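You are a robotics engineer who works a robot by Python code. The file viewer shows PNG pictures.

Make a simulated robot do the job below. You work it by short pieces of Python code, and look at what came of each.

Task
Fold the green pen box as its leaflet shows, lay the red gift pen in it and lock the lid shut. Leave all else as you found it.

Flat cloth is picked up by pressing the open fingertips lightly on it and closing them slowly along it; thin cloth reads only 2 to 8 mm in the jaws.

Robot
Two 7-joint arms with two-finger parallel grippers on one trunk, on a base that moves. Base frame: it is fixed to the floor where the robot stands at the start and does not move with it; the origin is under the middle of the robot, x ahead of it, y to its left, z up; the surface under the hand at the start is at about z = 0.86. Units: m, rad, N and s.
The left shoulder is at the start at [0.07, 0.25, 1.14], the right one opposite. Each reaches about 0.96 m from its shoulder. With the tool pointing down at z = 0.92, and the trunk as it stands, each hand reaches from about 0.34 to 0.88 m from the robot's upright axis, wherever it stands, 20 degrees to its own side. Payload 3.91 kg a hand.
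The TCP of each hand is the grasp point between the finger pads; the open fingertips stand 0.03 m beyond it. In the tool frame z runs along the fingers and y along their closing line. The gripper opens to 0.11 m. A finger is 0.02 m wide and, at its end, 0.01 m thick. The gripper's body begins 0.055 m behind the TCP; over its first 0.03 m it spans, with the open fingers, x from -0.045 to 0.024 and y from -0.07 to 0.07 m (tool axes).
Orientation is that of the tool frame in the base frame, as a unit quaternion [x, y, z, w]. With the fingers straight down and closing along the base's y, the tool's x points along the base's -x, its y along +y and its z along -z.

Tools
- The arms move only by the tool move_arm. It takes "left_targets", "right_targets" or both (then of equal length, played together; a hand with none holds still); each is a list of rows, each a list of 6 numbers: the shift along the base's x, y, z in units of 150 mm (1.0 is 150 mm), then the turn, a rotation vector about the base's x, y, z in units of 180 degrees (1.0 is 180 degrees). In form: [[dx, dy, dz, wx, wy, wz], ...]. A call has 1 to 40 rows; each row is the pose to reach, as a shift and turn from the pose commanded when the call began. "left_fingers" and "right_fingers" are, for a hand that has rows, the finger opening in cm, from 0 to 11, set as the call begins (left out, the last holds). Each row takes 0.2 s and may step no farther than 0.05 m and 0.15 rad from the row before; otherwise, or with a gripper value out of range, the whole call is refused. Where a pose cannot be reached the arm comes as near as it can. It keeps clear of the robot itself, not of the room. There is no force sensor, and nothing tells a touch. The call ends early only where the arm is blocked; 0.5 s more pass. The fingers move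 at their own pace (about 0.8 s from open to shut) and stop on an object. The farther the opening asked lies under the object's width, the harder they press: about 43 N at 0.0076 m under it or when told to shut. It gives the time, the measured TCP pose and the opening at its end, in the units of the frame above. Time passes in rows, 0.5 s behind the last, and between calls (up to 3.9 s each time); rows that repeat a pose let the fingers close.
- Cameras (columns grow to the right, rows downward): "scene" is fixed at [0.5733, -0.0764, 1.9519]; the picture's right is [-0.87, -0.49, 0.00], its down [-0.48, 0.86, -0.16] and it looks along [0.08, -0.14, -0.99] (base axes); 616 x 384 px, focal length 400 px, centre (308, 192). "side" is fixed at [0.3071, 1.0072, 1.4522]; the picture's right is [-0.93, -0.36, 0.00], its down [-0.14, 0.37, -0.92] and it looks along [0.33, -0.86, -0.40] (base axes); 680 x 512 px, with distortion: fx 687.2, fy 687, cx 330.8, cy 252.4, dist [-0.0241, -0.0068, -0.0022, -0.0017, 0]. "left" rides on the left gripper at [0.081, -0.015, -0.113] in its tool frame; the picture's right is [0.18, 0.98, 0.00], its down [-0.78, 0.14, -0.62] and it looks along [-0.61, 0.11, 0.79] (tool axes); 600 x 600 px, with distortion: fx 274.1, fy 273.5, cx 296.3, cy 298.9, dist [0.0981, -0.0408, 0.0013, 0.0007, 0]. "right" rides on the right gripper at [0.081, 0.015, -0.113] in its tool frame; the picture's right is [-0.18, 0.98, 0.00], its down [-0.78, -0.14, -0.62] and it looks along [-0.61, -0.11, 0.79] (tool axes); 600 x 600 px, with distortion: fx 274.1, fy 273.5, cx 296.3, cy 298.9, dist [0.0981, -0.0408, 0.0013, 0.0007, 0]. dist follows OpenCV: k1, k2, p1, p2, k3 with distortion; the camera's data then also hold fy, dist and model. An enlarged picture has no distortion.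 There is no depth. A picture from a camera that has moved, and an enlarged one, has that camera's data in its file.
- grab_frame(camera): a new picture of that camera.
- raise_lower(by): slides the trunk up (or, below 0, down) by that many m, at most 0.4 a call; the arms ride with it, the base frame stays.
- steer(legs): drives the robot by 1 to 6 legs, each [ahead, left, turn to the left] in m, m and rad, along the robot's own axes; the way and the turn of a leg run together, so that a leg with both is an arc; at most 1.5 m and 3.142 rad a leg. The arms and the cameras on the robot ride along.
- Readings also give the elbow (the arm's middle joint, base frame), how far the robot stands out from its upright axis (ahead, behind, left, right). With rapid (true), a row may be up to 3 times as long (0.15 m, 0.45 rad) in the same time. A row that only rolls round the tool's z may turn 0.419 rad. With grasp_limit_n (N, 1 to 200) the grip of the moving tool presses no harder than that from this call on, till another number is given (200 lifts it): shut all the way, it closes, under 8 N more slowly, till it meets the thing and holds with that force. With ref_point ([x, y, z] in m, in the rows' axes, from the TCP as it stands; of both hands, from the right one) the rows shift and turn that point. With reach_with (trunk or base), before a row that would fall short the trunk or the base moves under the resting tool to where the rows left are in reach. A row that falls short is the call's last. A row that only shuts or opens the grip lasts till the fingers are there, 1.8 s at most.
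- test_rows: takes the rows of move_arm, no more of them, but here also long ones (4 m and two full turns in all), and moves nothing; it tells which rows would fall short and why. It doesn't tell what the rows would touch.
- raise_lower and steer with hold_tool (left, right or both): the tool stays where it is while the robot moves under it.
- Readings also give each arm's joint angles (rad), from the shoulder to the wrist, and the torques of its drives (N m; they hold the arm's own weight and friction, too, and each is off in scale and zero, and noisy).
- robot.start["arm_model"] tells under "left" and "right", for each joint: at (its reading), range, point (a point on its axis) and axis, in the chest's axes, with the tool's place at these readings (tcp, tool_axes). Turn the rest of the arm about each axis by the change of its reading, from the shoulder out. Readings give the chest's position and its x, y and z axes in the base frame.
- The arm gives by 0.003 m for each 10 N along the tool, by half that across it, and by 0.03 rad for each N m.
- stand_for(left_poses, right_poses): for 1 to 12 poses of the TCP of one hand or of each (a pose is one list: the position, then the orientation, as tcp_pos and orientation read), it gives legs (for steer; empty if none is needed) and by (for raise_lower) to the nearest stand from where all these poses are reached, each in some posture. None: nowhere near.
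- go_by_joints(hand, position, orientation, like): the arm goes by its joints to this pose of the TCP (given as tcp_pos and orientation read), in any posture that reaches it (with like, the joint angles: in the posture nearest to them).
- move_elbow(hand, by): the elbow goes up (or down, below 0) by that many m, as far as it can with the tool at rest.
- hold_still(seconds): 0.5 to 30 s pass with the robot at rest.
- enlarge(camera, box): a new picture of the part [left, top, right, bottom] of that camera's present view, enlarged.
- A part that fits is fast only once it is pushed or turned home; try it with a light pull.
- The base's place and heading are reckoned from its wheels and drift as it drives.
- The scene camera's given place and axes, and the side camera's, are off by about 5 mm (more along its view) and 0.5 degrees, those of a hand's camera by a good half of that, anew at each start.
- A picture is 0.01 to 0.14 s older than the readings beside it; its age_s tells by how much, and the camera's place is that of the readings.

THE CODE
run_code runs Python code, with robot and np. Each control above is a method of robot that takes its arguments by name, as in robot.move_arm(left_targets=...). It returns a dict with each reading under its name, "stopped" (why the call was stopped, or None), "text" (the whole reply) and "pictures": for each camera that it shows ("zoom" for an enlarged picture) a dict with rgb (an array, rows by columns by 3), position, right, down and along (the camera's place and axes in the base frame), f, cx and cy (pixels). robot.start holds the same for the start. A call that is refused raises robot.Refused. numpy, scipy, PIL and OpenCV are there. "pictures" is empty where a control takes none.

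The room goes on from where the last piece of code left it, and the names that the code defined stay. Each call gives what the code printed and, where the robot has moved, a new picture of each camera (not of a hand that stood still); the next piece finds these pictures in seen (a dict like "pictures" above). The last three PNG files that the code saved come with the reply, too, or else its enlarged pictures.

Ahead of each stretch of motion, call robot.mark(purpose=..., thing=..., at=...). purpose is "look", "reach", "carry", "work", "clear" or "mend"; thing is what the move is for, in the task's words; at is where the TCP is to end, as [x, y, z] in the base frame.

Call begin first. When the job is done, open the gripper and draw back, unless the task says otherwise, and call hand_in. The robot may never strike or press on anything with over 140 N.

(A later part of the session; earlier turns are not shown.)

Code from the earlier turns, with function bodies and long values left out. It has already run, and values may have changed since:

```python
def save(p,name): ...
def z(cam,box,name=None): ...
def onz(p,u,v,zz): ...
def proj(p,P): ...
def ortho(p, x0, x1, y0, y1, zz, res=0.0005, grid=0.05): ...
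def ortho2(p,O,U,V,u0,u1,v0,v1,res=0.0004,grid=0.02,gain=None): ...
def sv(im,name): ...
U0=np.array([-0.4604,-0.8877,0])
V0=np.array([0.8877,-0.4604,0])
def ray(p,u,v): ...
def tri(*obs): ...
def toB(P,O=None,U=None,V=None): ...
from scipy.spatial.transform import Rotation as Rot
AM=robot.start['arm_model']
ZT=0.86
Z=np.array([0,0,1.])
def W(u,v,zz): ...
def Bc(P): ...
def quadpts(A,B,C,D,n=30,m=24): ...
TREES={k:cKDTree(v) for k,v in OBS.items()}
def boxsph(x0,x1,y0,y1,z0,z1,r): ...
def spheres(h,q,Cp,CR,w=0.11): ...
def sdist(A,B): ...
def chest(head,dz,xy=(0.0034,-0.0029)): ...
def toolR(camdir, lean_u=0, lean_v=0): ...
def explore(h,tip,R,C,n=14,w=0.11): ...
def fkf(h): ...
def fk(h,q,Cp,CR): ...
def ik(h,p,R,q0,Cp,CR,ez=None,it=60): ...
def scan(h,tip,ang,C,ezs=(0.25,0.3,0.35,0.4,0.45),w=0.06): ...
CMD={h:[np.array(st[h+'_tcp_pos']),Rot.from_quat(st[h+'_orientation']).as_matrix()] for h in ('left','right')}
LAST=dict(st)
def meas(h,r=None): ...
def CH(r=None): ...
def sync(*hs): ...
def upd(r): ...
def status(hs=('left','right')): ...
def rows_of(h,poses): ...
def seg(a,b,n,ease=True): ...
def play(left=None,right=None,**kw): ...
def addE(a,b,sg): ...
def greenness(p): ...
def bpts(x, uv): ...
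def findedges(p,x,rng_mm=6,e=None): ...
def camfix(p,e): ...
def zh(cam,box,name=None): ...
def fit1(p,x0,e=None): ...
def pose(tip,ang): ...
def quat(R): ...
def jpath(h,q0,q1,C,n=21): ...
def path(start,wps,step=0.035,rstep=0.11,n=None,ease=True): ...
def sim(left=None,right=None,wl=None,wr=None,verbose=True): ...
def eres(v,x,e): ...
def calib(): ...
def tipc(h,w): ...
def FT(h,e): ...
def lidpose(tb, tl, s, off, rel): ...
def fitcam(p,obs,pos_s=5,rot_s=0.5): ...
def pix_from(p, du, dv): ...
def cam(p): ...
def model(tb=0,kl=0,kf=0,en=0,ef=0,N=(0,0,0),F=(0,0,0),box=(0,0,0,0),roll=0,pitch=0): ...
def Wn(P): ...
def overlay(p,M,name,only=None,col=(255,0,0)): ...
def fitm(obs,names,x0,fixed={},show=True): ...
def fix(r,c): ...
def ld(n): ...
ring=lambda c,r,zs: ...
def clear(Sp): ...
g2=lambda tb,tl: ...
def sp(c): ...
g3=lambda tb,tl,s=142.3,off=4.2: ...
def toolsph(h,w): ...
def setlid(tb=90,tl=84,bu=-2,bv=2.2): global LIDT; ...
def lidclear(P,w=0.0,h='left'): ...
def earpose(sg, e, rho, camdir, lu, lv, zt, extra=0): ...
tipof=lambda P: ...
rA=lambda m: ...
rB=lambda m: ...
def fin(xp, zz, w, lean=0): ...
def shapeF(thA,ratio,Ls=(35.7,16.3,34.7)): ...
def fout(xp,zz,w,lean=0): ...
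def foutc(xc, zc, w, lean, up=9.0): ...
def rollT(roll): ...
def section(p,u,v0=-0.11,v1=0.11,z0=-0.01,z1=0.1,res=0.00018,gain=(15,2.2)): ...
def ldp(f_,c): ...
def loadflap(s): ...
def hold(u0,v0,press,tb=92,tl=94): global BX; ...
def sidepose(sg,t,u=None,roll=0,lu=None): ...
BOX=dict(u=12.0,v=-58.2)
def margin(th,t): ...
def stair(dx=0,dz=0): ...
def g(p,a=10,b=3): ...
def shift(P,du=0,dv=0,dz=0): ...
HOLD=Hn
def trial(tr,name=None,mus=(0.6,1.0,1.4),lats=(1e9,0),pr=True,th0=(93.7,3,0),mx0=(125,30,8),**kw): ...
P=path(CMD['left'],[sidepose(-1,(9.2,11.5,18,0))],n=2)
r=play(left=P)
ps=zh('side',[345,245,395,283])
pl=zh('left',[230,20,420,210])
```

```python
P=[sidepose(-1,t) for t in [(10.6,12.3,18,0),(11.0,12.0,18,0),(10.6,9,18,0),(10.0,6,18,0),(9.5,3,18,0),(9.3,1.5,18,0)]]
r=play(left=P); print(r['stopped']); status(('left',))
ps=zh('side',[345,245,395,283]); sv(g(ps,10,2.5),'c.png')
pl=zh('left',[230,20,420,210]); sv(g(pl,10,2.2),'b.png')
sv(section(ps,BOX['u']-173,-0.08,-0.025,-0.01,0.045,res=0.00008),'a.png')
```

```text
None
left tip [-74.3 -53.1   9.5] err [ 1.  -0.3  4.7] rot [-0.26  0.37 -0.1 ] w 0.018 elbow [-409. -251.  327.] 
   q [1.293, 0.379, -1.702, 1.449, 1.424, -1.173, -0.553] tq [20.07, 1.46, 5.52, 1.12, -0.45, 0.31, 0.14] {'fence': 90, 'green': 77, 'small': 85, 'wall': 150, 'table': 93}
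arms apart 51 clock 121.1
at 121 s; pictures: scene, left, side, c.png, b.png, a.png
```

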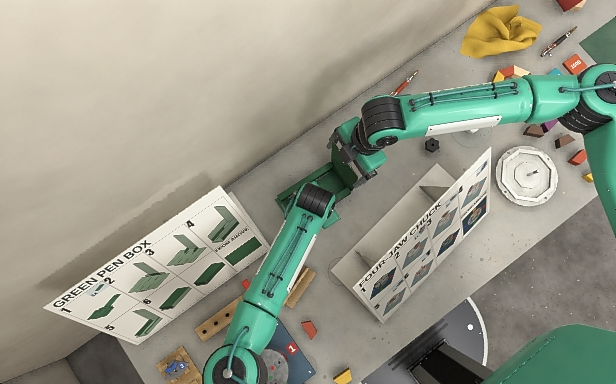

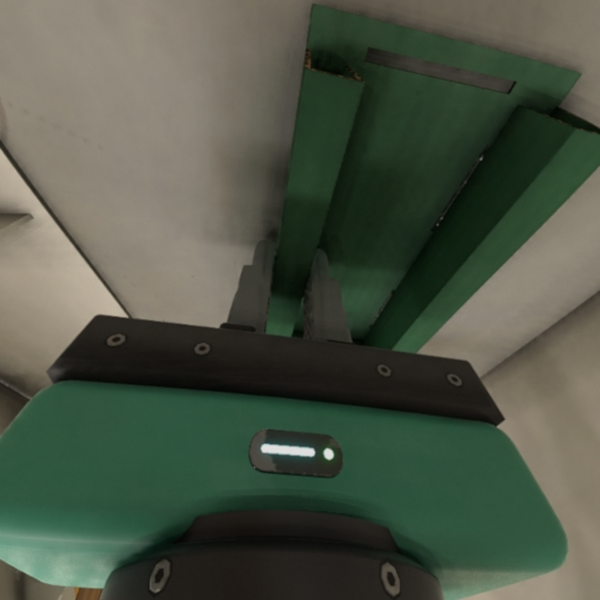

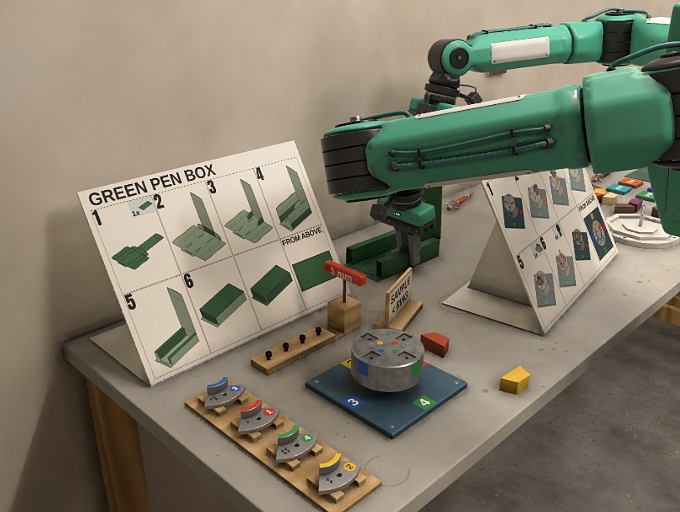

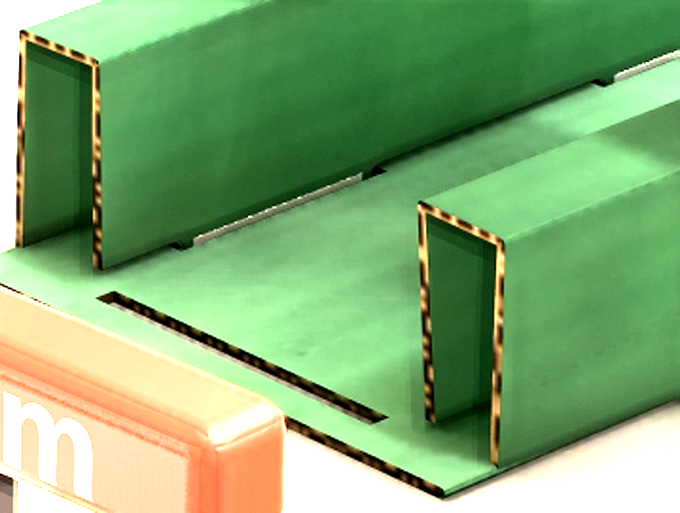

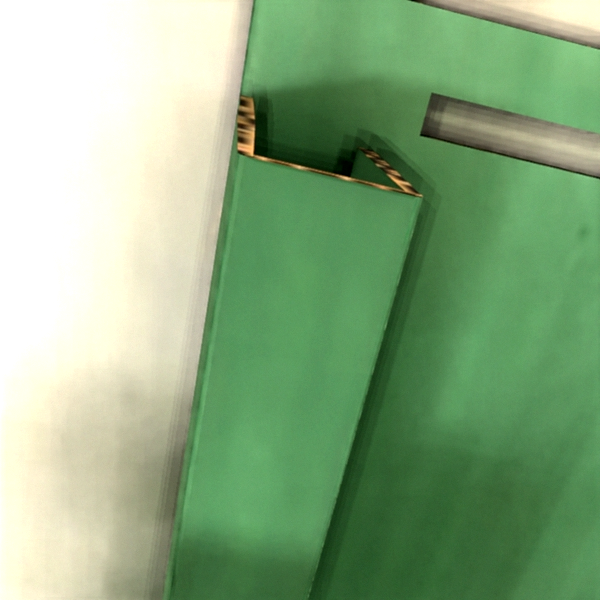

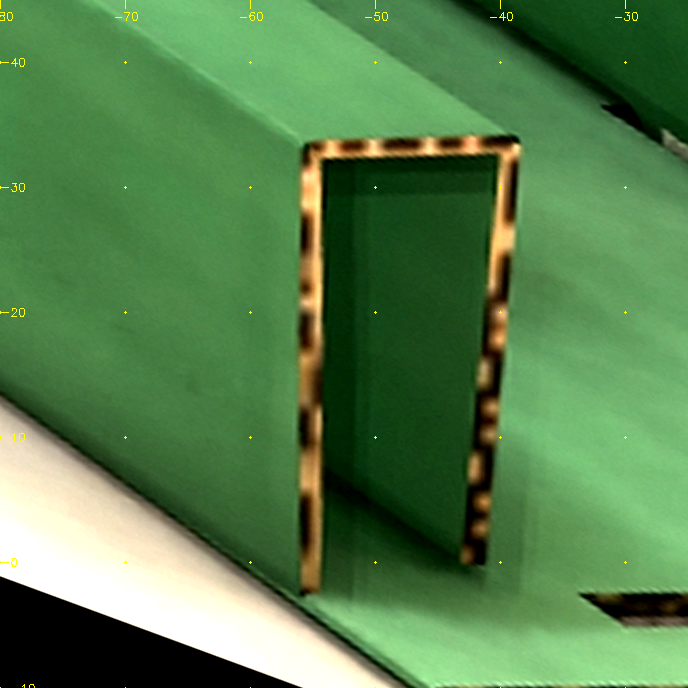

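```python
P=[CMD['left']]+path(CMD['left'],[sidepose(-1,(9.0,12,18,0))],n=2)
robot.mark(purpose='clear',thing='near side wall of the green pen box',at=[float(x) for x in P[-1][0]])
r=play(left=P,left_fingers=2.7); print(r['stopped']); status()
ps=zh('side',[345,245,395,283]); sv(g(ps,10,2.5),'c.png')
sv(section(ps,BOX['u']-173,-0.08,-0.025,-0.01,0.045,res=0.00008),'a.png')
pc_=zh('scene',[340,50,440,125],'b.png')
```

```text
None
left tip [-75.3 -52.3  16.5] err [-0.1  0.8  1.2] rot [-0.26  0.38  0.05] w 0.0267 elbow [-411. -250.  329.] 
   q [1.3, 0.384, -1.696, 1.459, 1.426, -1.182, -0.548] tq [26.12, 0.68, 8.38, 3.09, 0.19, 0.15, 0.02] {'fence': 90, 'green': 78, 'small': 88, 'wall': 149, 'table': 97}
right tip [ -2.4 -11.4 182.2] err [-1.8  0.4  6.1] rot [-0.03 -0.43 -0.08] w 0.099 elbow [ 383. -194.  425.] 
   q [1.545, 0.478, -1.63, 1.532, 1.665, -1.239, -0.468] tq [24.0, 0.5, 8.32, -2.7, 0.11, -0.35, 0.33] {'fence': 84, 'green': 248, 'small': 230, 'wall': 106, 'table': 260}
arms apart 52 clock 122.3
at 122 s; pictures: scene, left, side, c.png, a.png, b.png
```

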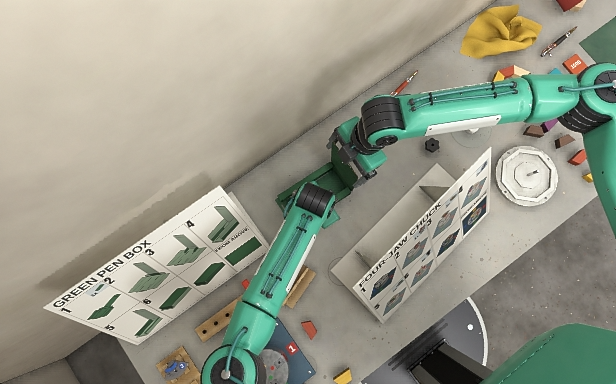

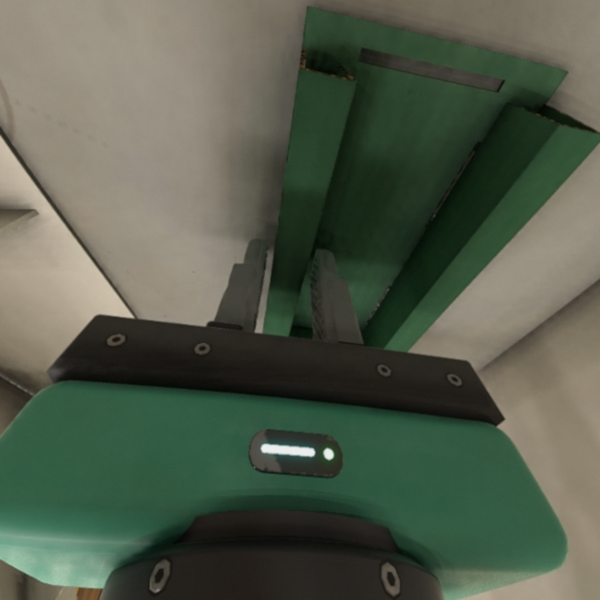

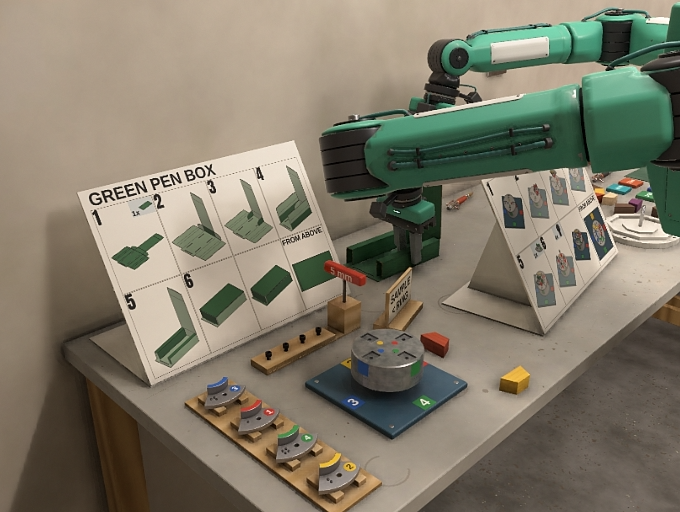

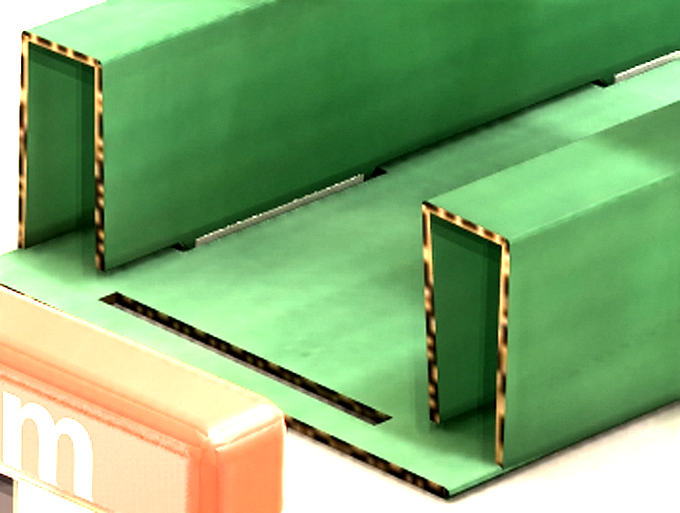

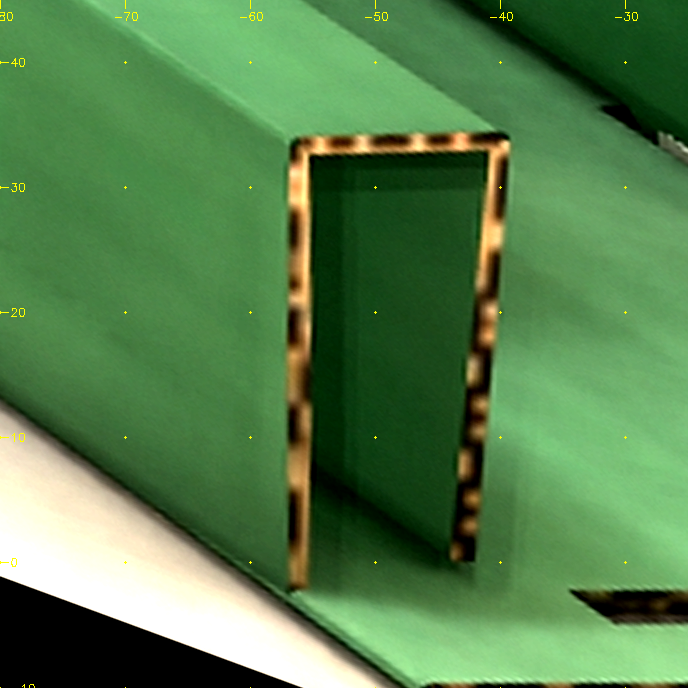

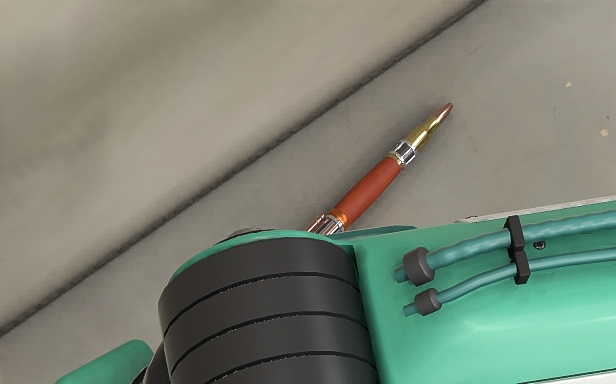

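```python
for k,t in TREES.items():
    B_=np.array([Bc(p) for p in t.data[::5]]); print(k,B_.min(0).round(),B_.max(0).round())
G=np.array([Bc(p) for p in TREES['green'].data]); 
for z0 in (0,50,100,150,200,250):
    m=(G[:,2]>=z0)&(G[:,2]<z0+15)
    if m.any(): i=np.argmax(G[m,0]); print(z0,G[m][i].round())
print([ (j['range']) for j in robot.start['arm_model']['right']['joints']] if 'joints' in robot.start['arm_model']['right'] else robot.start['arm_model']['right'].keys())
p2=zh('side',[440,185,480,215],'a.png')
```

```text
fence [-144. -394.    0.] [ 254. -147.  280.]
green [-644.  -88.    0.] [-260.   81.  279.]
small [-360. -188.    3.] [447. 124. 125.]
0 [-260.  -69.    0.]
50 [-260.  -42.   51.]
100 [-260.  -15.  101.]
150 [-260.   13.  152.]
200 [-260.   40.  203.]
250 [-260.   67.  254.]
dict_keys(['at', 'range', 'point', 'axis', 'slides', 'tcp', 'tool_axes'])
at 122 s; pictures: a.png
```

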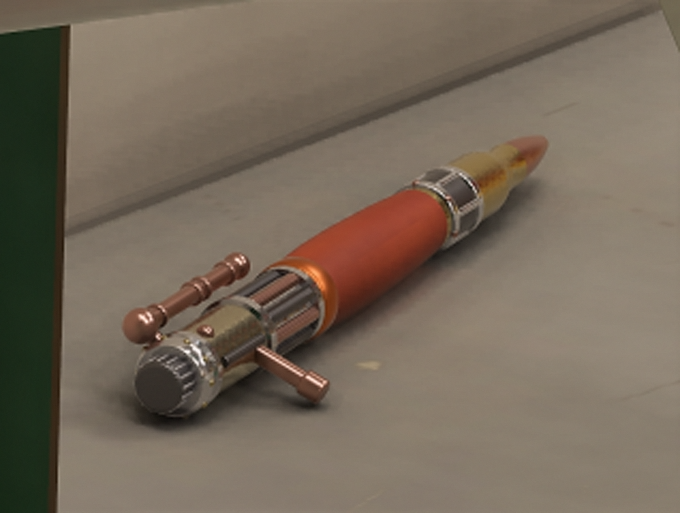

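```python
pS=zh('scene',[380,60,428,102],'b.png')
print(pS['rgb'].shape)
print(AM['right']['range'])
```

```text
(384, 616, 3)
[[-1.15192, 2.96706], [-0.40143, 2.56563], [-2.56563, 2.56563], [0.03491, 2.51327], [-2.86234, 2.86234], [-2.00713, 2.00713], [-3.00197, 3.00197]]
at 122 s; pictures: b.png
```

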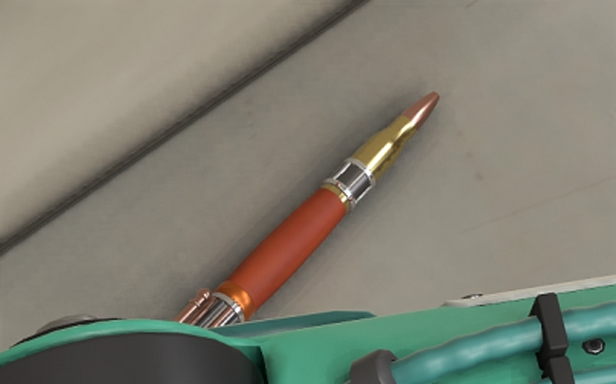

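```python
cS,cD=cam(pS),cam(p2)
for nme,a,b in (('tip',(437,94),(546,142)),('barrel front',(334,200),(428,218)),('barrel rear',(233,298),(298,297)),('clip end',(204,296),(237,265))):
    X,e=tri((cS,*a),(cD,*b)); print(nme,Bc(X).round(1),e,'scene z6',Bc(onz(cS,*a,0.866)).round(1),'side z6',Bc(onz(cD,*b,0.866)).round(1))
print('rear',Bc(onz(cD,160,385,0.866)).round(1),'lever',Bc(onz(cD,318,388,0.8635)).round(1))
print('barrel dia',np.linalg.norm(onz(cS,263,236,0.866)-onz(cS,296,268,0.866))*1000)
for uv in ((0,247),(180,122),(355,2)): print('wall foot scene',Bc(onz(cS,*uv,0.8585)).round(1))
for uv in ((0,256),(180,131),(368,2)): print('table edge scene',Bc(onz(cS,*uv,0.8585)).round(1))
for uv in ((70,228),(350,112),(620,5)): print('wall foot side',Bc(onz(cD,*uv,0.8585)).round(1))
```

```text
tip [374.9 129.7   6.2] [0.0005 0.0005] scene z6 [374.7 130.1   6. ] side z6 [375.8 129.7   6. ]
barrel front [326.8 118.2   6.7] [0.0008 0.0008] scene z6 [326.6 119.    6. ] side z6 [329.2 119.    6. ]
barrel rear [281.4 109.5   5.9] [0.0006 0.0006] scene z6 [281.1 109.9   6. ] side z6 [281.8 109.    6. ]
clip end [270.9 113.7  13. ] [0. 0.] scene z6 [273.9 115.4   6. ] side z6 [286.8 125.7   6. ]
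rear [232.   97.7   6. ] lever [255.3  83.8   3.5]
barrel dia 14.57358949487114
wall foot scene [232.7 166.   -1.5]
wall foot scene [304.7 169.2  -1.5]
wall foot scene [375.2 171.9  -1.5]
table edge scene [230.9 163.5  -1.5]
table edge scene [302.9 166.7  -1.5]
table edge scene [378.7 169.6  -1.5]
wall foot side [297.6 169.6  -1.5]
wall foot side [381.7 175.8  -1.5]
wall foot side [465.6 180.5  -1.5]
at 122 s; pictures: none, as the robot has not moved
```

```python
def ypose(tip,yaw,lu,lv,cd=0):
    sgn=np.sign(np.cross(U0,V0)[2])
    R=Rot.from_rotvec(Z*sgn*np.radians(yaw)).as_matrix()@toolR(cd,lu,lv); return (W(*tip)-0.03*R[:,2],R)
def armclear(h,P,q0,w,ez=None):
    C=CH(); q,e=ik(h,*P,q0,*C,ez=ez); S=spheres(h,q,*C,w); d=clear(S)
    d['lid']=round(1000*float((LIDT.query(S[:,:3])[0]-S[:,3]).min()))
    return q,e,d,Bc(fk(h,q,*C)[2][3]).round()
qR=np.array(LAST['right_joint angles']); qL=np.array(LAST['left_joint angles'])
setlid(90,90,11,-12)
for lu in (0,-8):
  for lv in (-8,-11,-14):
    q,e,d,el=armclear('right',ypose((294.5,112,4),12.5,lu,lv),qR,0.026); print('grasp',lu,lv,round(e,4),d,el,q.round(2))
for bu,bv in ((11,-12),(60,-12),(90,0),(90,20)):
    setlid(90,90,bu,bv)
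    for lu in (0,-8,-14):
        q,e,d,el=armclear('right',ypose((bu-100,bv,6),0,lu,-2),qR,0.024); print('place',bu,bv,lu,round(e,4),d,el,q.round(2))
    q,e,d,el=armclear('right',pose((bu-14,bv,14),(0,48,0)),qR,0.11); print('  back grip',round(e,4),d,el,q.round(2))
    for tip,a in (((bu-208,bv,42),(-180,-5,0)),((bu-200,bv,16),(-180,-8,0)),((bu+16,bv,228),(-180,-5,0))):
        q,e,d,el=armclear('left',pose(tip,a),qL,0.0); print('  L',tip,round(e,4),d,el,q.round(2))
```

```text
grasp 0 -8 0.0 {'fence': 92, 'green': 506, 'small': 12, 'wall': 11, 'table': 81, 'lid': 237} [ 444. -233.  354.] [ 1.34  0.65 -1.75  1.05  1.53 -1.07 -1.29]
grasp 0 -11 0.0 {'fence': 94, 'green': 508, 'small': 11, 'wall': 16, 'table': 78, 'lid': 238} [ 455. -239.  355.] [ 1.34  0.68 -1.75  1.1   1.49 -1.01 -1.25]
grasp 0 -14 0.0 {'fence': 96, 'green': 510, 'small': 11, 'wall': 21, 'table': 74, 'lid': 240} [ 464. -245.  356.] [ 1.34  0.71 -1.75  1.15  1.45 -0.96 -1.21]
grasp -8 -8 0.0 {'fence': 77, 'green': 475, 'small': 12, 'wall': 13, 'table': 78, 'lid': 207} [ 434. -225.  363.] [ 1.37  0.62 -1.82  1.09  1.4  -1.1  -1.14]
grasp -8 -11 0.0 {'fence': 78, 'green': 478, 'small': 11, 'wall': 18, 'table': 75, 'lid': 208} [ 444. -230.  364.] [ 1.37  0.65 -1.83  1.14  1.35 -1.05 -1.09]
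grasp -8 -14 0.0 {'fence': 79, 'green': 480, 'small': 11, 'wall': 24, 'table': 71, 'lid': 209} [ 453. -236.  364.] [ 1.37  0.67 -1.83  1.19  1.3  -1.   -1.04]
place 11 -12 0 0.0 {'fence': 2, 'green': 124, 'small': 128, 'wall': 110, 'table': 89, 'lid': -30} [ 222. -178.  350.] [ 1.37  0.07 -1.84  1.12  1.48 -1.22 -0.4 ]
place 11 -12 -8 0.0 {'fence': 6, 'green': 97, 'small': 118, 'wall': 109, 'table': 86, 'lid': -16} [ 188. -180.  354.] [ 1.39 -0.02 -1.88  1.03  1.48 -1.33 -0.39]
place 11 -12 -14 0.0 {'fence': 7, 'green': 76, 'small': 111, 'wall': 109, 'table': 81, 'lid': -2} [ 161. -184.  354.] [ 1.39 -0.09 -1.92  0.95  1.48 -1.4  -0.4 ]
  back grip 0.0 {'fence': 10, 'green': 252, 'small': 69, 'wall': 99, 'table': 27, 'lid': 6} [ 421. -255.  261.] [ 1.04  0.58 -1.44  1.36  1.93 -0.77 -1.11]
  L (-197, -12, 42) 0.0 {'fence': 163, 'green': 25, 'small': 66, 'wall': 101, 'table': 125, 'lid': 170} [-465. -270.  356.] [ 1.36  0.53 -1.69  1.39  1.49 -1.26 -0.77]
  L (-189, -12, 16) 0.0 {'fence': 162, 'green': 11, 'small': 49, 'wall': 102, 'table': 98, 'lid': 167} [-462. -272.  339.] [ 1.31  0.52 -1.68  1.36  1.5  -1.19 -0.8 ]
  L (27, -12, 228) 0.0 {'fence': 139, 'green': 210, 'small': 253, 'wall': 111, 'table': 311, 'lid': 4} [-308. -206.  439.] [ 1.59  0.11 -1.56  1.25  1.62 -1.51 -0.5 ]
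place 60 -12 0 0.0 {'fence': 1, 'green': 173, 'small': 165, 'wall': 112, 'table': 89, 'lid': -29} [ 270. -177.  354.] [ 1.38  0.19 -1.84  1.24  1.46 -1.21 -0.4 ]
place 60 -12 -8 0.0 {'fence': 8, 'green': 143, 'small': 152, 'wall': 111, 'table': 86, 'lid': -16} [ 237. -175.  360.] [ 1.4   0.1  -1.89  1.16  1.46 -1.31 -0.38]
place 60 -12 -14 0.0 {'fence': 11, 'green': 121, 'small': 143, 'wall': 111, 'table': 81, 'lid': -3} [ 211. -176.  362.] [ 1.41  0.04 -1.93  1.1   1.46 -1.39 -0.37]
  back grip 0.0 {'fence': 35, 'green': 301, 'small': 31, 'wall': 101, 'table': 27, 'lid': 6} [ 452. -271.  268.] [ 1.03  0.66 -1.43  1.38  1.99 -0.8  -1.19]
  L (-148, -12, 42) 0.0 {'fence': 137, 'green': 28, 'small': 103, 'wall': 104, 'table': 125, 'lid': 170} [-434. -253.  352.] [ 1.36  0.44 -1.69  1.37  1.48 -1.26 -0.7 ]
  L (-140, -12, 16) 0.0 {'fence': 136, 'green': 14, 'small': 91, 'wall': 104, 'table': 98, 'lid': 167} [-431. -256.  335.] [ 1.31  0.43 -1.68  1.33  1.48 -1.2  -0.73]
  L (76, -12, 228) 0.0 {'fence': 130, 'green': 240, 'small': 260, 'wall': 113, 'table': 311, 'lid': 4} [-260. -203.  438.] [ 1.59 -0.01 -1.55  1.14  1.62 -1.52 -0.49]
place 90 0 0 0.0 {'fence': 0, 'green': 199, 'small': 196, 'wall': 101, 'table': 89, 'lid': -27} [ 292. -179.  355.] [ 1.38  0.24 -1.84  1.25  1.46 -1.2  -0.45]
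place 90 0 -8 0.0 {'fence': 8, 'green': 169, 'small': 183, 'wall': 100, 'table': 86, 'lid': -12} [ 260. -175.  361.] [ 1.41  0.16 -1.89  1.18  1.45 -1.3  -0.42]
place 90 0 -14 0.0 {'fence': 11, 'green': 147, 'small': 173, 'wall': 100, 'table': 81, 'lid': 2} [ 234. -174.  364.] [ 1.41  0.1  -1.92  1.12  1.45 -1.38 -0.41]
  back grip 0.0 {'fence': 52, 'green': 331, 'small': 25, 'wall': 90, 'table': 27, 'lid': 6} [ 461. -276.  271.] [ 1.03  0.69 -1.41  1.33  2.04 -0.85 -1.27]
  L (-118, 0, 42) 0.0 {'fence': 125, 'green': 34, 'small': 125, 'wall': 93, 'table': 125, 'lid': 170} [-405. -240.  350.] [ 1.36  0.36 -1.69  1.29  1.49 -1.27 -0.69]
  L (-110, 0, 16) 0.0 {'fence': 123, 'green': 25, 'small': 121, 'wall': 93, 'table': 98, 'lid': 167} [-402. -244.  332.] [ 1.31  0.35 -1.68  1.26  1.49 -1.21 -0.73]
  L (106, 0, 228) 0.0 {'fence': 112, 'green': 252, 'small': 255, 'wall': 102, 'table': 311, 'lid': 4} [-222. -205.  438.] [ 1.58 -0.11 -1.55  1.    1.62 -1.52 -0.53]
place 90 20 0 0.0 {'fence': 0, 'green': 196, 'small': 204, 'wall': 81, 'table': 89, 'lid': -23} [ 281. -179.  353.] [ 1.38  0.22 -1.83  1.16  1.48 -1.21 -0.51]
place 90 20 -8 0.0 {'fence': 8, 'green': 166, 'small': 196, 'wall': 80, 'table': 86, 'lid': -6} [ 249. -175.  358.] [ 1.4   0.13 -1.88  1.09  1.46 -1.3  -0.48]
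place 90 20 -14 0.0 {'fence': 11, 'green': 143, 'small': 186, 'wall': 80, 'table': 81, 'lid': 10} [ 223. -175.  360.] [ 1.4   0.07 -1.92  1.03  1.46 -1.38 -0.47]
  back grip 0.0 {'fence': 53, 'green': 331, 'small': 42, 'wall': 70, 'table': 27, 'lid': 6} [ 447. -267.  269.] [ 1.04  0.65 -1.4   1.25  2.06 -0.89 -1.31]
  L (-118, 20, 42) 0.0 {'fence': 130, 'green': 23, 'small': 139, 'wall': 73, 'table': 125, 'lid': 170} [-391. -235.  349.] [ 1.36  0.32 -1.68  1.2   1.5  -1.27 -0.75]
  L (-110, 20, 16) 0.0 {'fence': 126, 'green': 18, 'small': 124, 'wall': 73, 'table': 98, 'lid': 167} [-388. -238.  331.] [ 1.31  0.31 -1.67  1.17  1.51 -1.21 -0.78]
  L (106, 20, 228) 0.0 {'fence': 106, 'green': 254, 'small': 254, 'wall': 82, 'table': 311, 'lid': 4} [-206. -206.  439.] [ 1.59 -0.15 -1.55  0.89  1.62 -1.52 -0.6 ]
at 122 s; pictures: none, as the robot has not moved
```

```python
for lu,lv in ((-20,-4),(-20,-7),(-25,-4),(-25,-7)):
    q,e,d,el=armclear('right',ypose((292,111.5,5),12.5,lu,lv),qR,0.026); print('grasp',lu,lv,round(e,4),d,el,q.round(2))
for bu,bv in ((11,-12),(70,-12),(90,10)):
    setlid(90,90,bu,bv)
    for lu in (-20,-25):
      for ez in (None,ZT+0.39,ZT+0.43):
        q,e,d,el=armclear('right',ypose((bu-100,bv,7),0,lu,-2),qR,0.024,ez); print('place',bu,bv,lu,round(e,4),d,el,q.round(2))
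S_=np.array([Bc(p) for p in TREES['small'].data]); 
from scipy.cluster.hierarchy import fcluster,linkage
lab=fcluster(linkage(S_[::7,:2],'single'),12,'distance')
for k in np.unique(lab): m=S_[::7][lab==k]; print(k,m.min(0).round(),m.max(0).round())
```

```text
grasp -20 -4 0.0 {'fence': 50, 'green': 427, 'small': 13, 'wall': 10, 'table': 73, 'lid': 76} [ 396. -205.  369.] [ 1.41  0.51 -1.92  1.05  1.3  -1.22 -1.02]
grasp -20 -7 0.0 {'fence': 52, 'green': 428, 'small': 12, 'wall': 15, 'table': 72, 'lid': 78} [ 406. -209.  371.] [ 1.41  0.54 -1.93  1.1   1.25 -1.18 -0.97]
grasp -25 -4 0.0 {'fence': 41, 'green': 409, 'small': 13, 'wall': 11, 'table': 67, 'lid': 58} [ 384. -200.  371.] [ 1.42  0.48 -1.97  1.05  1.25 -1.25 -0.96]
grasp -25 -7 0.0 {'fence': 42, 'green': 411, 'small': 12, 'wall': 16, 'table': 66, 'lid': 60} [ 393. -203.  373.] [ 1.42  0.5  -1.97  1.1   1.2  -1.22 -0.9 ]
place 11 -12 -20 0.0 {'fence': 5, 'green': 55, 'small': 105, 'wall': 108, 'table': 76, 'lid': 11} [ 133. -192.  353.] [ 1.38 -0.16 -1.96  0.85  1.48 -1.48 -0.42]
place 11 -12 -20 0.0 {'fence': 32, 'green': 55, 'small': 105, 'wall': 108, 'table': 76, 'lid': 26} [ 112. -192.  390.] [ 1.49 -0.22 -2.22  0.85  1.76 -1.35 -0.42]
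place 11 -12 -20 0.0 {'fence': 51, 'green': 55, 'small': 105, 'wall': 108, 'table': 76, 'lid': 46} [  75. -204.  427.] [ 1.6  -0.33 -2.54  0.85  2.12 -1.2  -0.48]
place 11 -12 -25 0.0 {'fence': -1, 'green': 38, 'small': 100, 'wall': 108, 'table': 69, 'lid': 24} [ 108. -201.  348.] [ 1.37 -0.23 -1.99  0.76  1.48 -1.54 -0.44]
place 11 -12 -25 0.0 {'fence': 28, 'green': 38, 'small': 100, 'wall': 108, 'table': 69, 'lid': 43} [  81. -204.  390.] [ 1.49 -0.31 -2.34  0.76  1.85 -1.39 -0.46]
place 11 -12 -25 0.0005 {'fence': 37, 'green': 38, 'small': 100, 'wall': 108, 'table': 69, 'lid': 56} [  60. -212.  408.] [ 1.55 -0.37 -2.54  0.75  2.07 -1.31 -0.49]
place 70 -12 -20 0.0 {'fence': 12, 'green': 109, 'small': 141, 'wall': 111, 'table': 76, 'lid': 8} [ 195. -177.  363.] [ 1.41 -0.   -1.96  1.05  1.45 -1.46 -0.37]
place 70 -12 -20 0.0 {'fence': 32, 'green': 109, 'small': 141, 'wall': 111, 'table': 76, 'lid': 19} [ 181. -175.  390.] [ 1.49 -0.04 -2.11  1.05  1.6  -1.37 -0.37]
place 70 -12 -20 0.0 {'fence': 54, 'green': 109, 'small': 141, 'wall': 111, 'table': 76, 'lid': 41} [ 150. -179.  430.] [ 1.6  -0.13 -2.36  1.05  1.85 -1.22 -0.39]
place 70 -12 -25 0.0 {'fence': 10, 'green': 91, 'small': 133, 'wall': 110, 'table': 69, 'lid': 18} [ 172. -181.  361.] [ 1.41 -0.06 -2.    0.98  1.45 -1.52 -0.38]
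place 70 -12 -25 0.0 {'fence': 31, 'green': 91, 'small': 133, 'wall': 110, 'table': 69, 'lid': 32} [ 156. -180.  390.] [ 1.49 -0.11 -2.17  0.98  1.63 -1.42 -0.38]
place 70 -12 -25 0.0 {'fence': 52, 'green': 91, 'small': 133, 'wall': 110, 'table': 69, 'lid': 56} [ 120. -187.  430.] [ 1.6  -0.21 -2.45  0.98  1.93 -1.26 -0.42]
place 90 10 -20 0.0 {'fence': 12, 'green': 123, 'small': 170, 'wall': 89, 'table': 76, 'lid': 17} [ 203. -177.  362.] [ 1.41  0.02 -1.96  1.01  1.45 -1.45 -0.44]
place 90 10 -20 0.0 {'fence': 34, 'green': 123, 'small': 170, 'wall': 89, 'table': 76, 'lid': 27} [ 188. -174.  390.] [ 1.49 -0.02 -2.13  1.01  1.61 -1.36 -0.44]
place 90 10 -20 0.0 {'fence': 58, 'green': 123, 'small': 170, 'wall': 89, 'table': 76, 'lid': 46} [ 155. -178.  430.] [ 1.6  -0.11 -2.39  1.01  1.89 -1.2  -0.46]
place 90 10 -25 0.0 {'fence': 11, 'green': 104, 'small': 163, 'wall': 89, 'table': 69, 'lid': 29} [ 180. -180.  359.] [ 1.41 -0.04 -1.99  0.94  1.45 -1.51 -0.45]
place 90 10 -25 0.0 {'fence': 34, 'green': 104, 'small': 163, 'wall': 89, 'table': 69, 'lid': 42} [ 163. -178.  390.] [ 1.49 -0.09 -2.19  0.94  1.65 -1.4  -0.44]
place 90 10 -25 0.0 {'fence': 56, 'green': 104, 'small': 163, 'wall': 89, 'table': 69, 'lid': 61} [ 124. -186.  430.] [ 1.6  -0.2  -2.5   0.94  1.98 -1.24 -0.49]
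1 [-211. -169.   10.] [-211. -168.   92.]
2 [-223. -173.   69.] [-223. -173.   69.]
3 [-199. -164.   33.] [-199. -164.   33.]
4 [-234. -178.   45.] [-234. -178.   45.]
5 [-246. -183.   22.] [-246. -183.   22.]
6 [-258. -188.   80.] [-258. -188.   80.]
7 [-270. -193.   57.] [-270. -193.   57.]
8 [-282. -198.   33.] [-282. -198.   33.]
9 [-293. -203.   10.] [-293. -203.   92.]
10 [-305. -208.   69.] [-305. -208.   69.]
11 [-342. -150.  110.] [-342. -150.  110.]
12 [-360. -145.   10.] [-360. -145.   10.]
13 [-348. -105.  125.] [-348. -105.  125.]
14 [346. 122.   8.] [346. 122.   8.]
15 [368. 127.  16.] [368. 127.  16.]
16 [295. 112.   8.] [295. 112.   8.]
17 [317. 116.  16.] [317. 116.  16.]
18 [245. 101.   8.] [245. 101.   8.]
19 [266. 106.  16.] [266. 106.  16.]
20 [249. -75.  10.] [249. -75.  10.]
21 [257. -88.  23.] [257. -88.  23.]
22 [288. -77.  23.] [288. -67.  23.]
23 [278. -90.  10.] [278. -90.  10.]
24 [273. -52.  10.] [273. -52.  10.]
25 [257. -56.  23.] [257. -56.  23.]
26 [ 381. -105.   15.] [ 393. -102.   30.]
27 [375. -88.  15.] [381. -78.  30.]
28 [397. -94.  15.] [404. -77.  30.]
29 [401. -35.   3.] [401. -35.   3.]
30 [ 416. -144.    3.] [ 416. -144.    3.]
31 [ 332. -100.    3.] [ 332. -100.    3.]
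at 122 s; pictures: none, as the robot has not moved
```

```python
PARK=pose((-235,-100,150),(-180,-5,0))
upL=shift(CMD['left'],0,0,40)
PL=path(CMD['left'],[upL,shift(upL,-45,-14,55),PARK],step=0.032)
n=len(PL); DU=68
PR=[shift(HOLD,0,0,3.5),shift(HOLD,0,0,7)]+path(shift(HOLD,0,0,7),[shift(HOLD,DU,0,7)],n=n-3)+[shift(HOLD,DU,0,6)]
for a,b in zip(PL,PR): print(Bc(a[0]+0.03*a[1][:,2]).round(),Bc(b[0]+0.03*b[1][:,2]).round())
sim(left=PL,right=PR)
def fullsim(left=None,right=None,wl=None,wr=None,q0=None,ez=None):
    C=CH(); q={h:np.array(LAST[h+'_joint angles']) for h in ('left','right')}
    if q0: q.update(q0)
    w={'left':wl if wl is not None else LAST['left_gripper_width'],'right':wr if wr is not None else LAST['right_gripper_width']}
    n=max(len(left or []),len(right or [])); worst={}; els=[]
    for i in range(n):
        Sp={}
        for h,P in (('left',left),('right',right)):
            if P:
                q[h],e=ik(h,*P[min(i,len(P)-1)],q[h],*C)
                if e>0.002: print(h,i,'ik err',round(e,4),q[h].round(2))
            ww=w[h] if np.isscalar(w[h]) else w[h][min(i,len(w[h])-1)]
            Sp[h]=spheres(h,q[h],*C,ww)
            if P:
                d=clear(Sp[h]); d['lid']=round(1000*float((LIDT.query(Sp[h][:,:3])[0]-Sp[h][:,3]).min()))
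                for k,v in d.items():
                    if v<worst.get(h[0]+'-'+k,(1e9,0))[0]: worst[h[0]+'-'+k]=(v,i)
        v=sdist(Sp['left'],Sp['right'])
        if v<worst.get('arms',(1e9,0))[0]: worst['arms']=(v,i)
    print(n,'rows',worst,{h:(q[h].round(2),Bc(fk(h,q[h],*C)[2][3]).round()) for h in q})
    return q
setlid(90,90,80,-12)
q1=fullsim(left=PL,right=PR)
PRE=ypose((283,78,70),12.5,-20,-7); GR=ypose((292,111.3,5.5),12.5,-20,-7)
P2r=path(PR[-1],[shift(PR[-1],45,0,5),ypose((215,35,150),6,-3,-3),PRE])
q2=fullsim(right=P2r,q0=q1,wr=0.11)
P3r=path(PRE,[shift(GR,-4,-3,25),GR],step=0.02)
q3=fullsim(right=P3r,q0=q2,wr=[0.08,0.05,0.028])
HOV=ypose((-20,-12,120),0,-20,-2); PLC=ypose((-20,-12,8),0,-20,-2)
P4r=path(GR,[shift(GR,-6,-14,50),ypose((235,50,240),8,-20,-5),ypose((130,5,300),4,-20,-3),ypose((10,-12,285),0,-20,-2),ypose((-25,-12,200),0,-20,-2),HOV],step=0.042)
q4=fullsim(right=P4r,q0=q3,wr=0.015)
q5=fullsim(right=path(HOV,[PLC]),q0=q4,wr=0.024)
```

```text
[-75. -53.  35.] [ -0. -12. 180.]
[-76. -53.  59.] [ -0. -12. 183.]
[-89. -57.  83.] [  8. -12. 183.]
[-113.  -65.  105.] [ 20. -12. 183.]
[-138.  -72.  121.] [ 34. -12. 183.]
[-163.  -80.  133.] [ 47. -12. 183.]
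[-190.  -87.  143.] [ 59. -12. 183.]
[-215.  -94.  148.] [ 68. -12. 183.]
[-235. -100.  150.] [ 68. -12. 182.]
9 rows {('l', 'fence'): (91, 0), ('l', 'green'): (81, 8), ('l', 'small'): (75, 6), ('l', 'wall'): (147, 0), ('l', 'table'): (117, 0), ('r', 'fence'): (82, 0), ('r', 'green'): (251, 0), ('r', 'small'): (232, 0), ('r', 'wall'): (104, 0), ('r', 'table'): (257, 0), 'arms': (39, 1)} {'left': (array([ 1.5 ,  0.78, -1.64,  1.81,  1.54, -1.39, -0.61]), array([-545., -326.,  409.])), 'right': (array([ 1.54,  0.62, -1.63,  1.58,  1.69, -1.26, -0.57]), array([ 435., -218.,  422.]))}
9 rows {'l-fence': (91, 0), 'l-green': (81, 8), 'l-small': (75, 6), 'l-wall': (147, 0), 'l-table': (117, 0), 'l-lid': (124, 0), 'r-fence': (82, 0), 'r-green': (251, 0), 'r-small': (232, 0), 'r-wall': (104, 0), 'r-table': (257, 0), 'r-lid': (0, 7), 'arms': (39, 1)} {'left': (array([ 1.5 ,  0.78, -1.64,  1.81,  1.54, -1.39, -0.61]), array([-545., -326.,  409.])), 'right': (array([ 1.54,  0.62, -1.63,  1.58,  1.69, -1.26, -0.57]), array([ 435., -218.,  422.]))}
10 rows {'r-fence': (66, 9), 'r-green': (338, 0), 'r-small': (65, 9), 'r-wall': (27, 9), 'r-table': (137, 9), 'r-lid': (4, 0), 'arms': (274, 0)} {'left': (array([ 1.5 ,  0.78, -1.64,  1.81,  1.54, -1.39, -0.61]), array([-545., -326.,  409.])), 'right': (array([ 1.51,  0.64, -1.9 ,  1.35,  1.24, -1.31, -0.88]), array([ 442., -223.,  408.]))}
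5 rows {'r-fence': (52, 4), 'r-green': (420, 0), 'r-small': (13, 4), 'r-wall': (15, 4), 'r-table': (72, 4), 'r-lid': (81, 0), 'arms': (378, 0)} {'left': (array([ 1.5 ,  0.78, -1.64,  1.81,  1.54, -1.39, -0.61]), array([-545., -326.,  409.])), 'right': (array([ 1.4 ,  0.54, -1.91,  1.1 ,  1.24, -1.19, -0.97]), array([ 407., -210.,  368.]))}
19 rows {'r-fence': (58, 0), 'r-green': (142, 18), 'r-small': (13, 0), 'r-wall': (22, 0), 'r-table': (95, 0), 'r-lid': (48, 11), 'arms': (62, 16)} {'left': (array([ 1.5 ,  0.78, -1.64,  1.81,  1.54, -1.39, -0.61]), array([-545., -326.,  409.])), 'right': (array([ 1.55,  0.09, -1.84,  1.22,  1.49, -1.63, -0.35]), array([ 231., -169.,  420.]))}
4 rows {'r-fence': (5, 3), 'r-green': (118, 3), 'r-small': (148, 3), 'r-wall': (111, 0), 'r-table': (77, 3), 'r-lid': (5, 3), 'arms': (65, 2)} {'left': (array([ 1.5 ,  0.78, -1.64,  1.81,  1.54, -1.39, -0.61]), array([-545., -326.,  409.])), 'right': (array([ 1.39,  0.03, -1.91,  1.08,  1.4 , -1.49, -0.37]), array([ 209., -177.,  355.]))}
at 122 s; pictures: none, as the robot has not moved
```

```python
robot.mark(purpose='carry',thing='green pen box',at=[float(x) for x in PR[-1][0]])
r=play(left=PL,right=PR); print(r['stopped']); status()
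ps=zh('side',[350,170,490,275],'a.png')
pc_=zh('scene',[280,125,400,215],'b.png')
```

```text
None
left tip [-235.6 -100.5  151.5] err [-0.7 -0.6  1.5] rot [-0.18 -0.01  0.05] w 0.0267 elbow [-548. -331.  414.] 
   q [1.513, 0.796, -1.653, 1.833, 1.545, -1.384, -0.604] tq [22.48, -0.13, 9.79, 0.4, 0.17, 0.12, 0.21] {'fence': 113, 'green': 85, 'small': 79, 'wall': 192, 'table': 236}
right tip [ 67.7 -11.9 183.5] err [0.3 0.  1.4] rot [ 0.11 -0.2  -0.2 ] w 0.099 elbow [ 438. -221.  427.] 
   q [1.555, 0.628, -1.642, 1.604, 1.7, -1.244, -0.555] tq [30.36, 0.91, 14.53, -2.79, -0.07, 0.19, 0.44] {'fence': 92, 'green': 317, 'small': 236, 'wall': 109, 'table': 262}
arms apart 255 clock 125.3
at 125 s; pictures: scene, right, left, side, a.png, b.png
```

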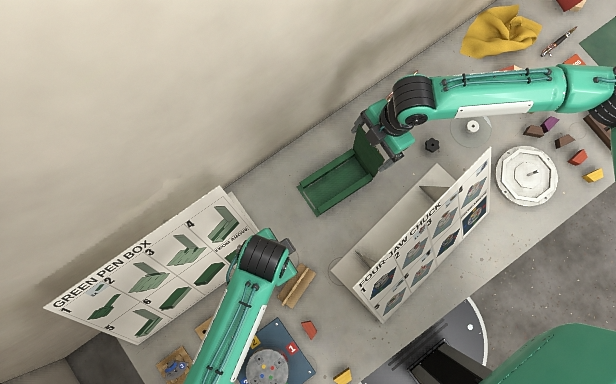

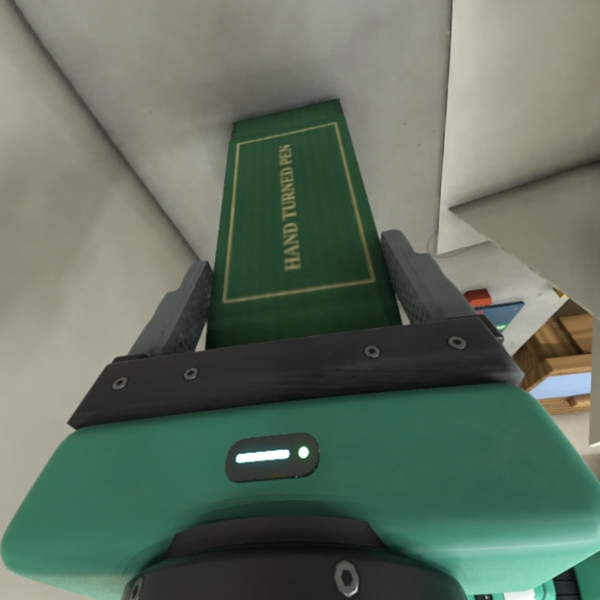

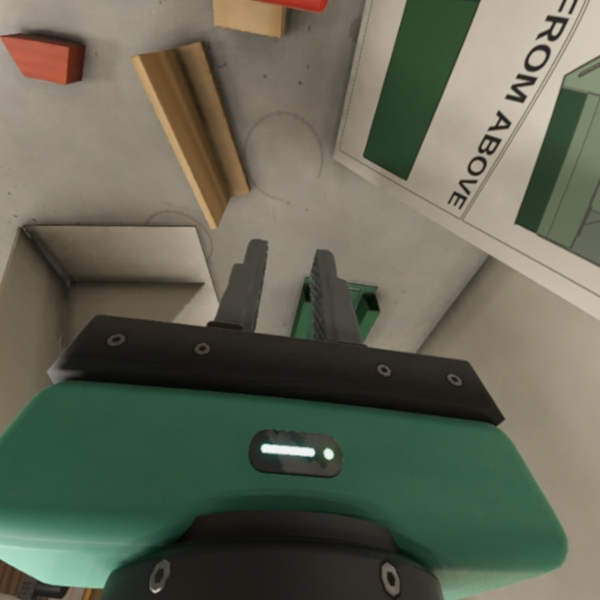

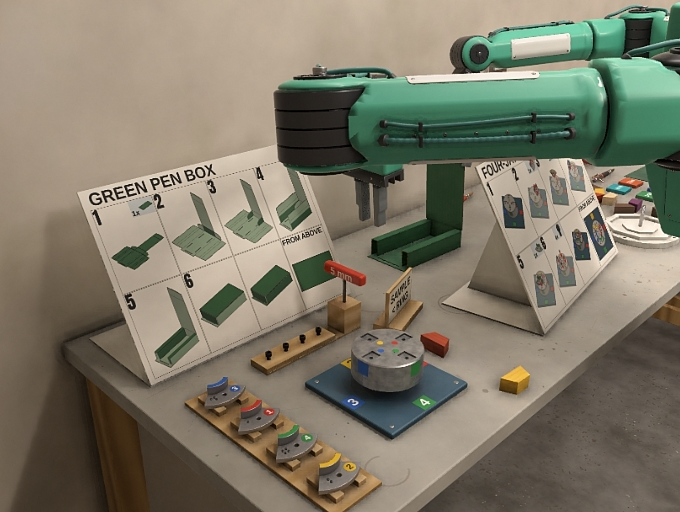

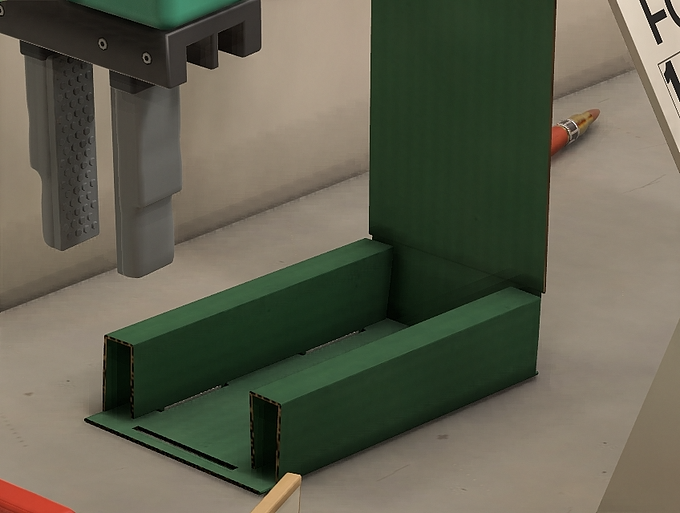

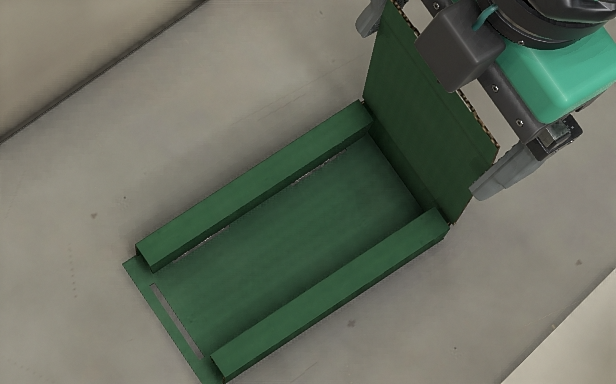

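```python
P2r=[CMD['right']]+path(CMD['right'],[shift(CMD['right'],45,0,3),ypose((215,35,150),6,-3,-3),PRE])
fullsim(right=P2r,wr=0.11)
robot.mark(purpose='reach',thing='red gift pen',at=[float(x) for x in GR[0]])
r=play(right=P2r,right_fingers=11); print(r['stopped']); status(('right',))
pr=zh('right',[130,30,480,380],'a.png')
ps=zh('side',[350,120,520,275],'b.png')
```

```text
11 rows {'r-fence': (67, 10), 'r-green': (317, 0), 'r-small': (65, 10), 'r-wall': (27, 10), 'r-table': (137, 10), 'r-lid': (4, 1), 'arms': (256, 0)} {'left': (array([ 1.51,  0.8 , -1.65,  1.83,  1.54, -1.38, -0.6 ]), array([-549., -328.,  413.])), 'right': (array([ 1.52,  0.64, -1.92,  1.36,  1.24, -1.3 , -0.87]), array([ 443., -221.,  411.]))}
None
right tip [283.1  77.2  68.3] err [ 0.1 -0.9 -1.7] rot [-0.01 -0.13 -0.04] w 0.11 elbow [ 450. -222.  411.] 
   q [1.525, 0.651, -1.916, 1.372, 1.236, -1.309, -0.859] tq [32.54, 1.31, 12.36, -3.53, -0.69, -0.24, 0.43] {'fence': 67, 'green': 421, 'small': 66, 'wall': 29, 'table': 138}
arms apart 376 clock 128.1
at 128 s; pictures: scene, right, side, a.png, b.png
```

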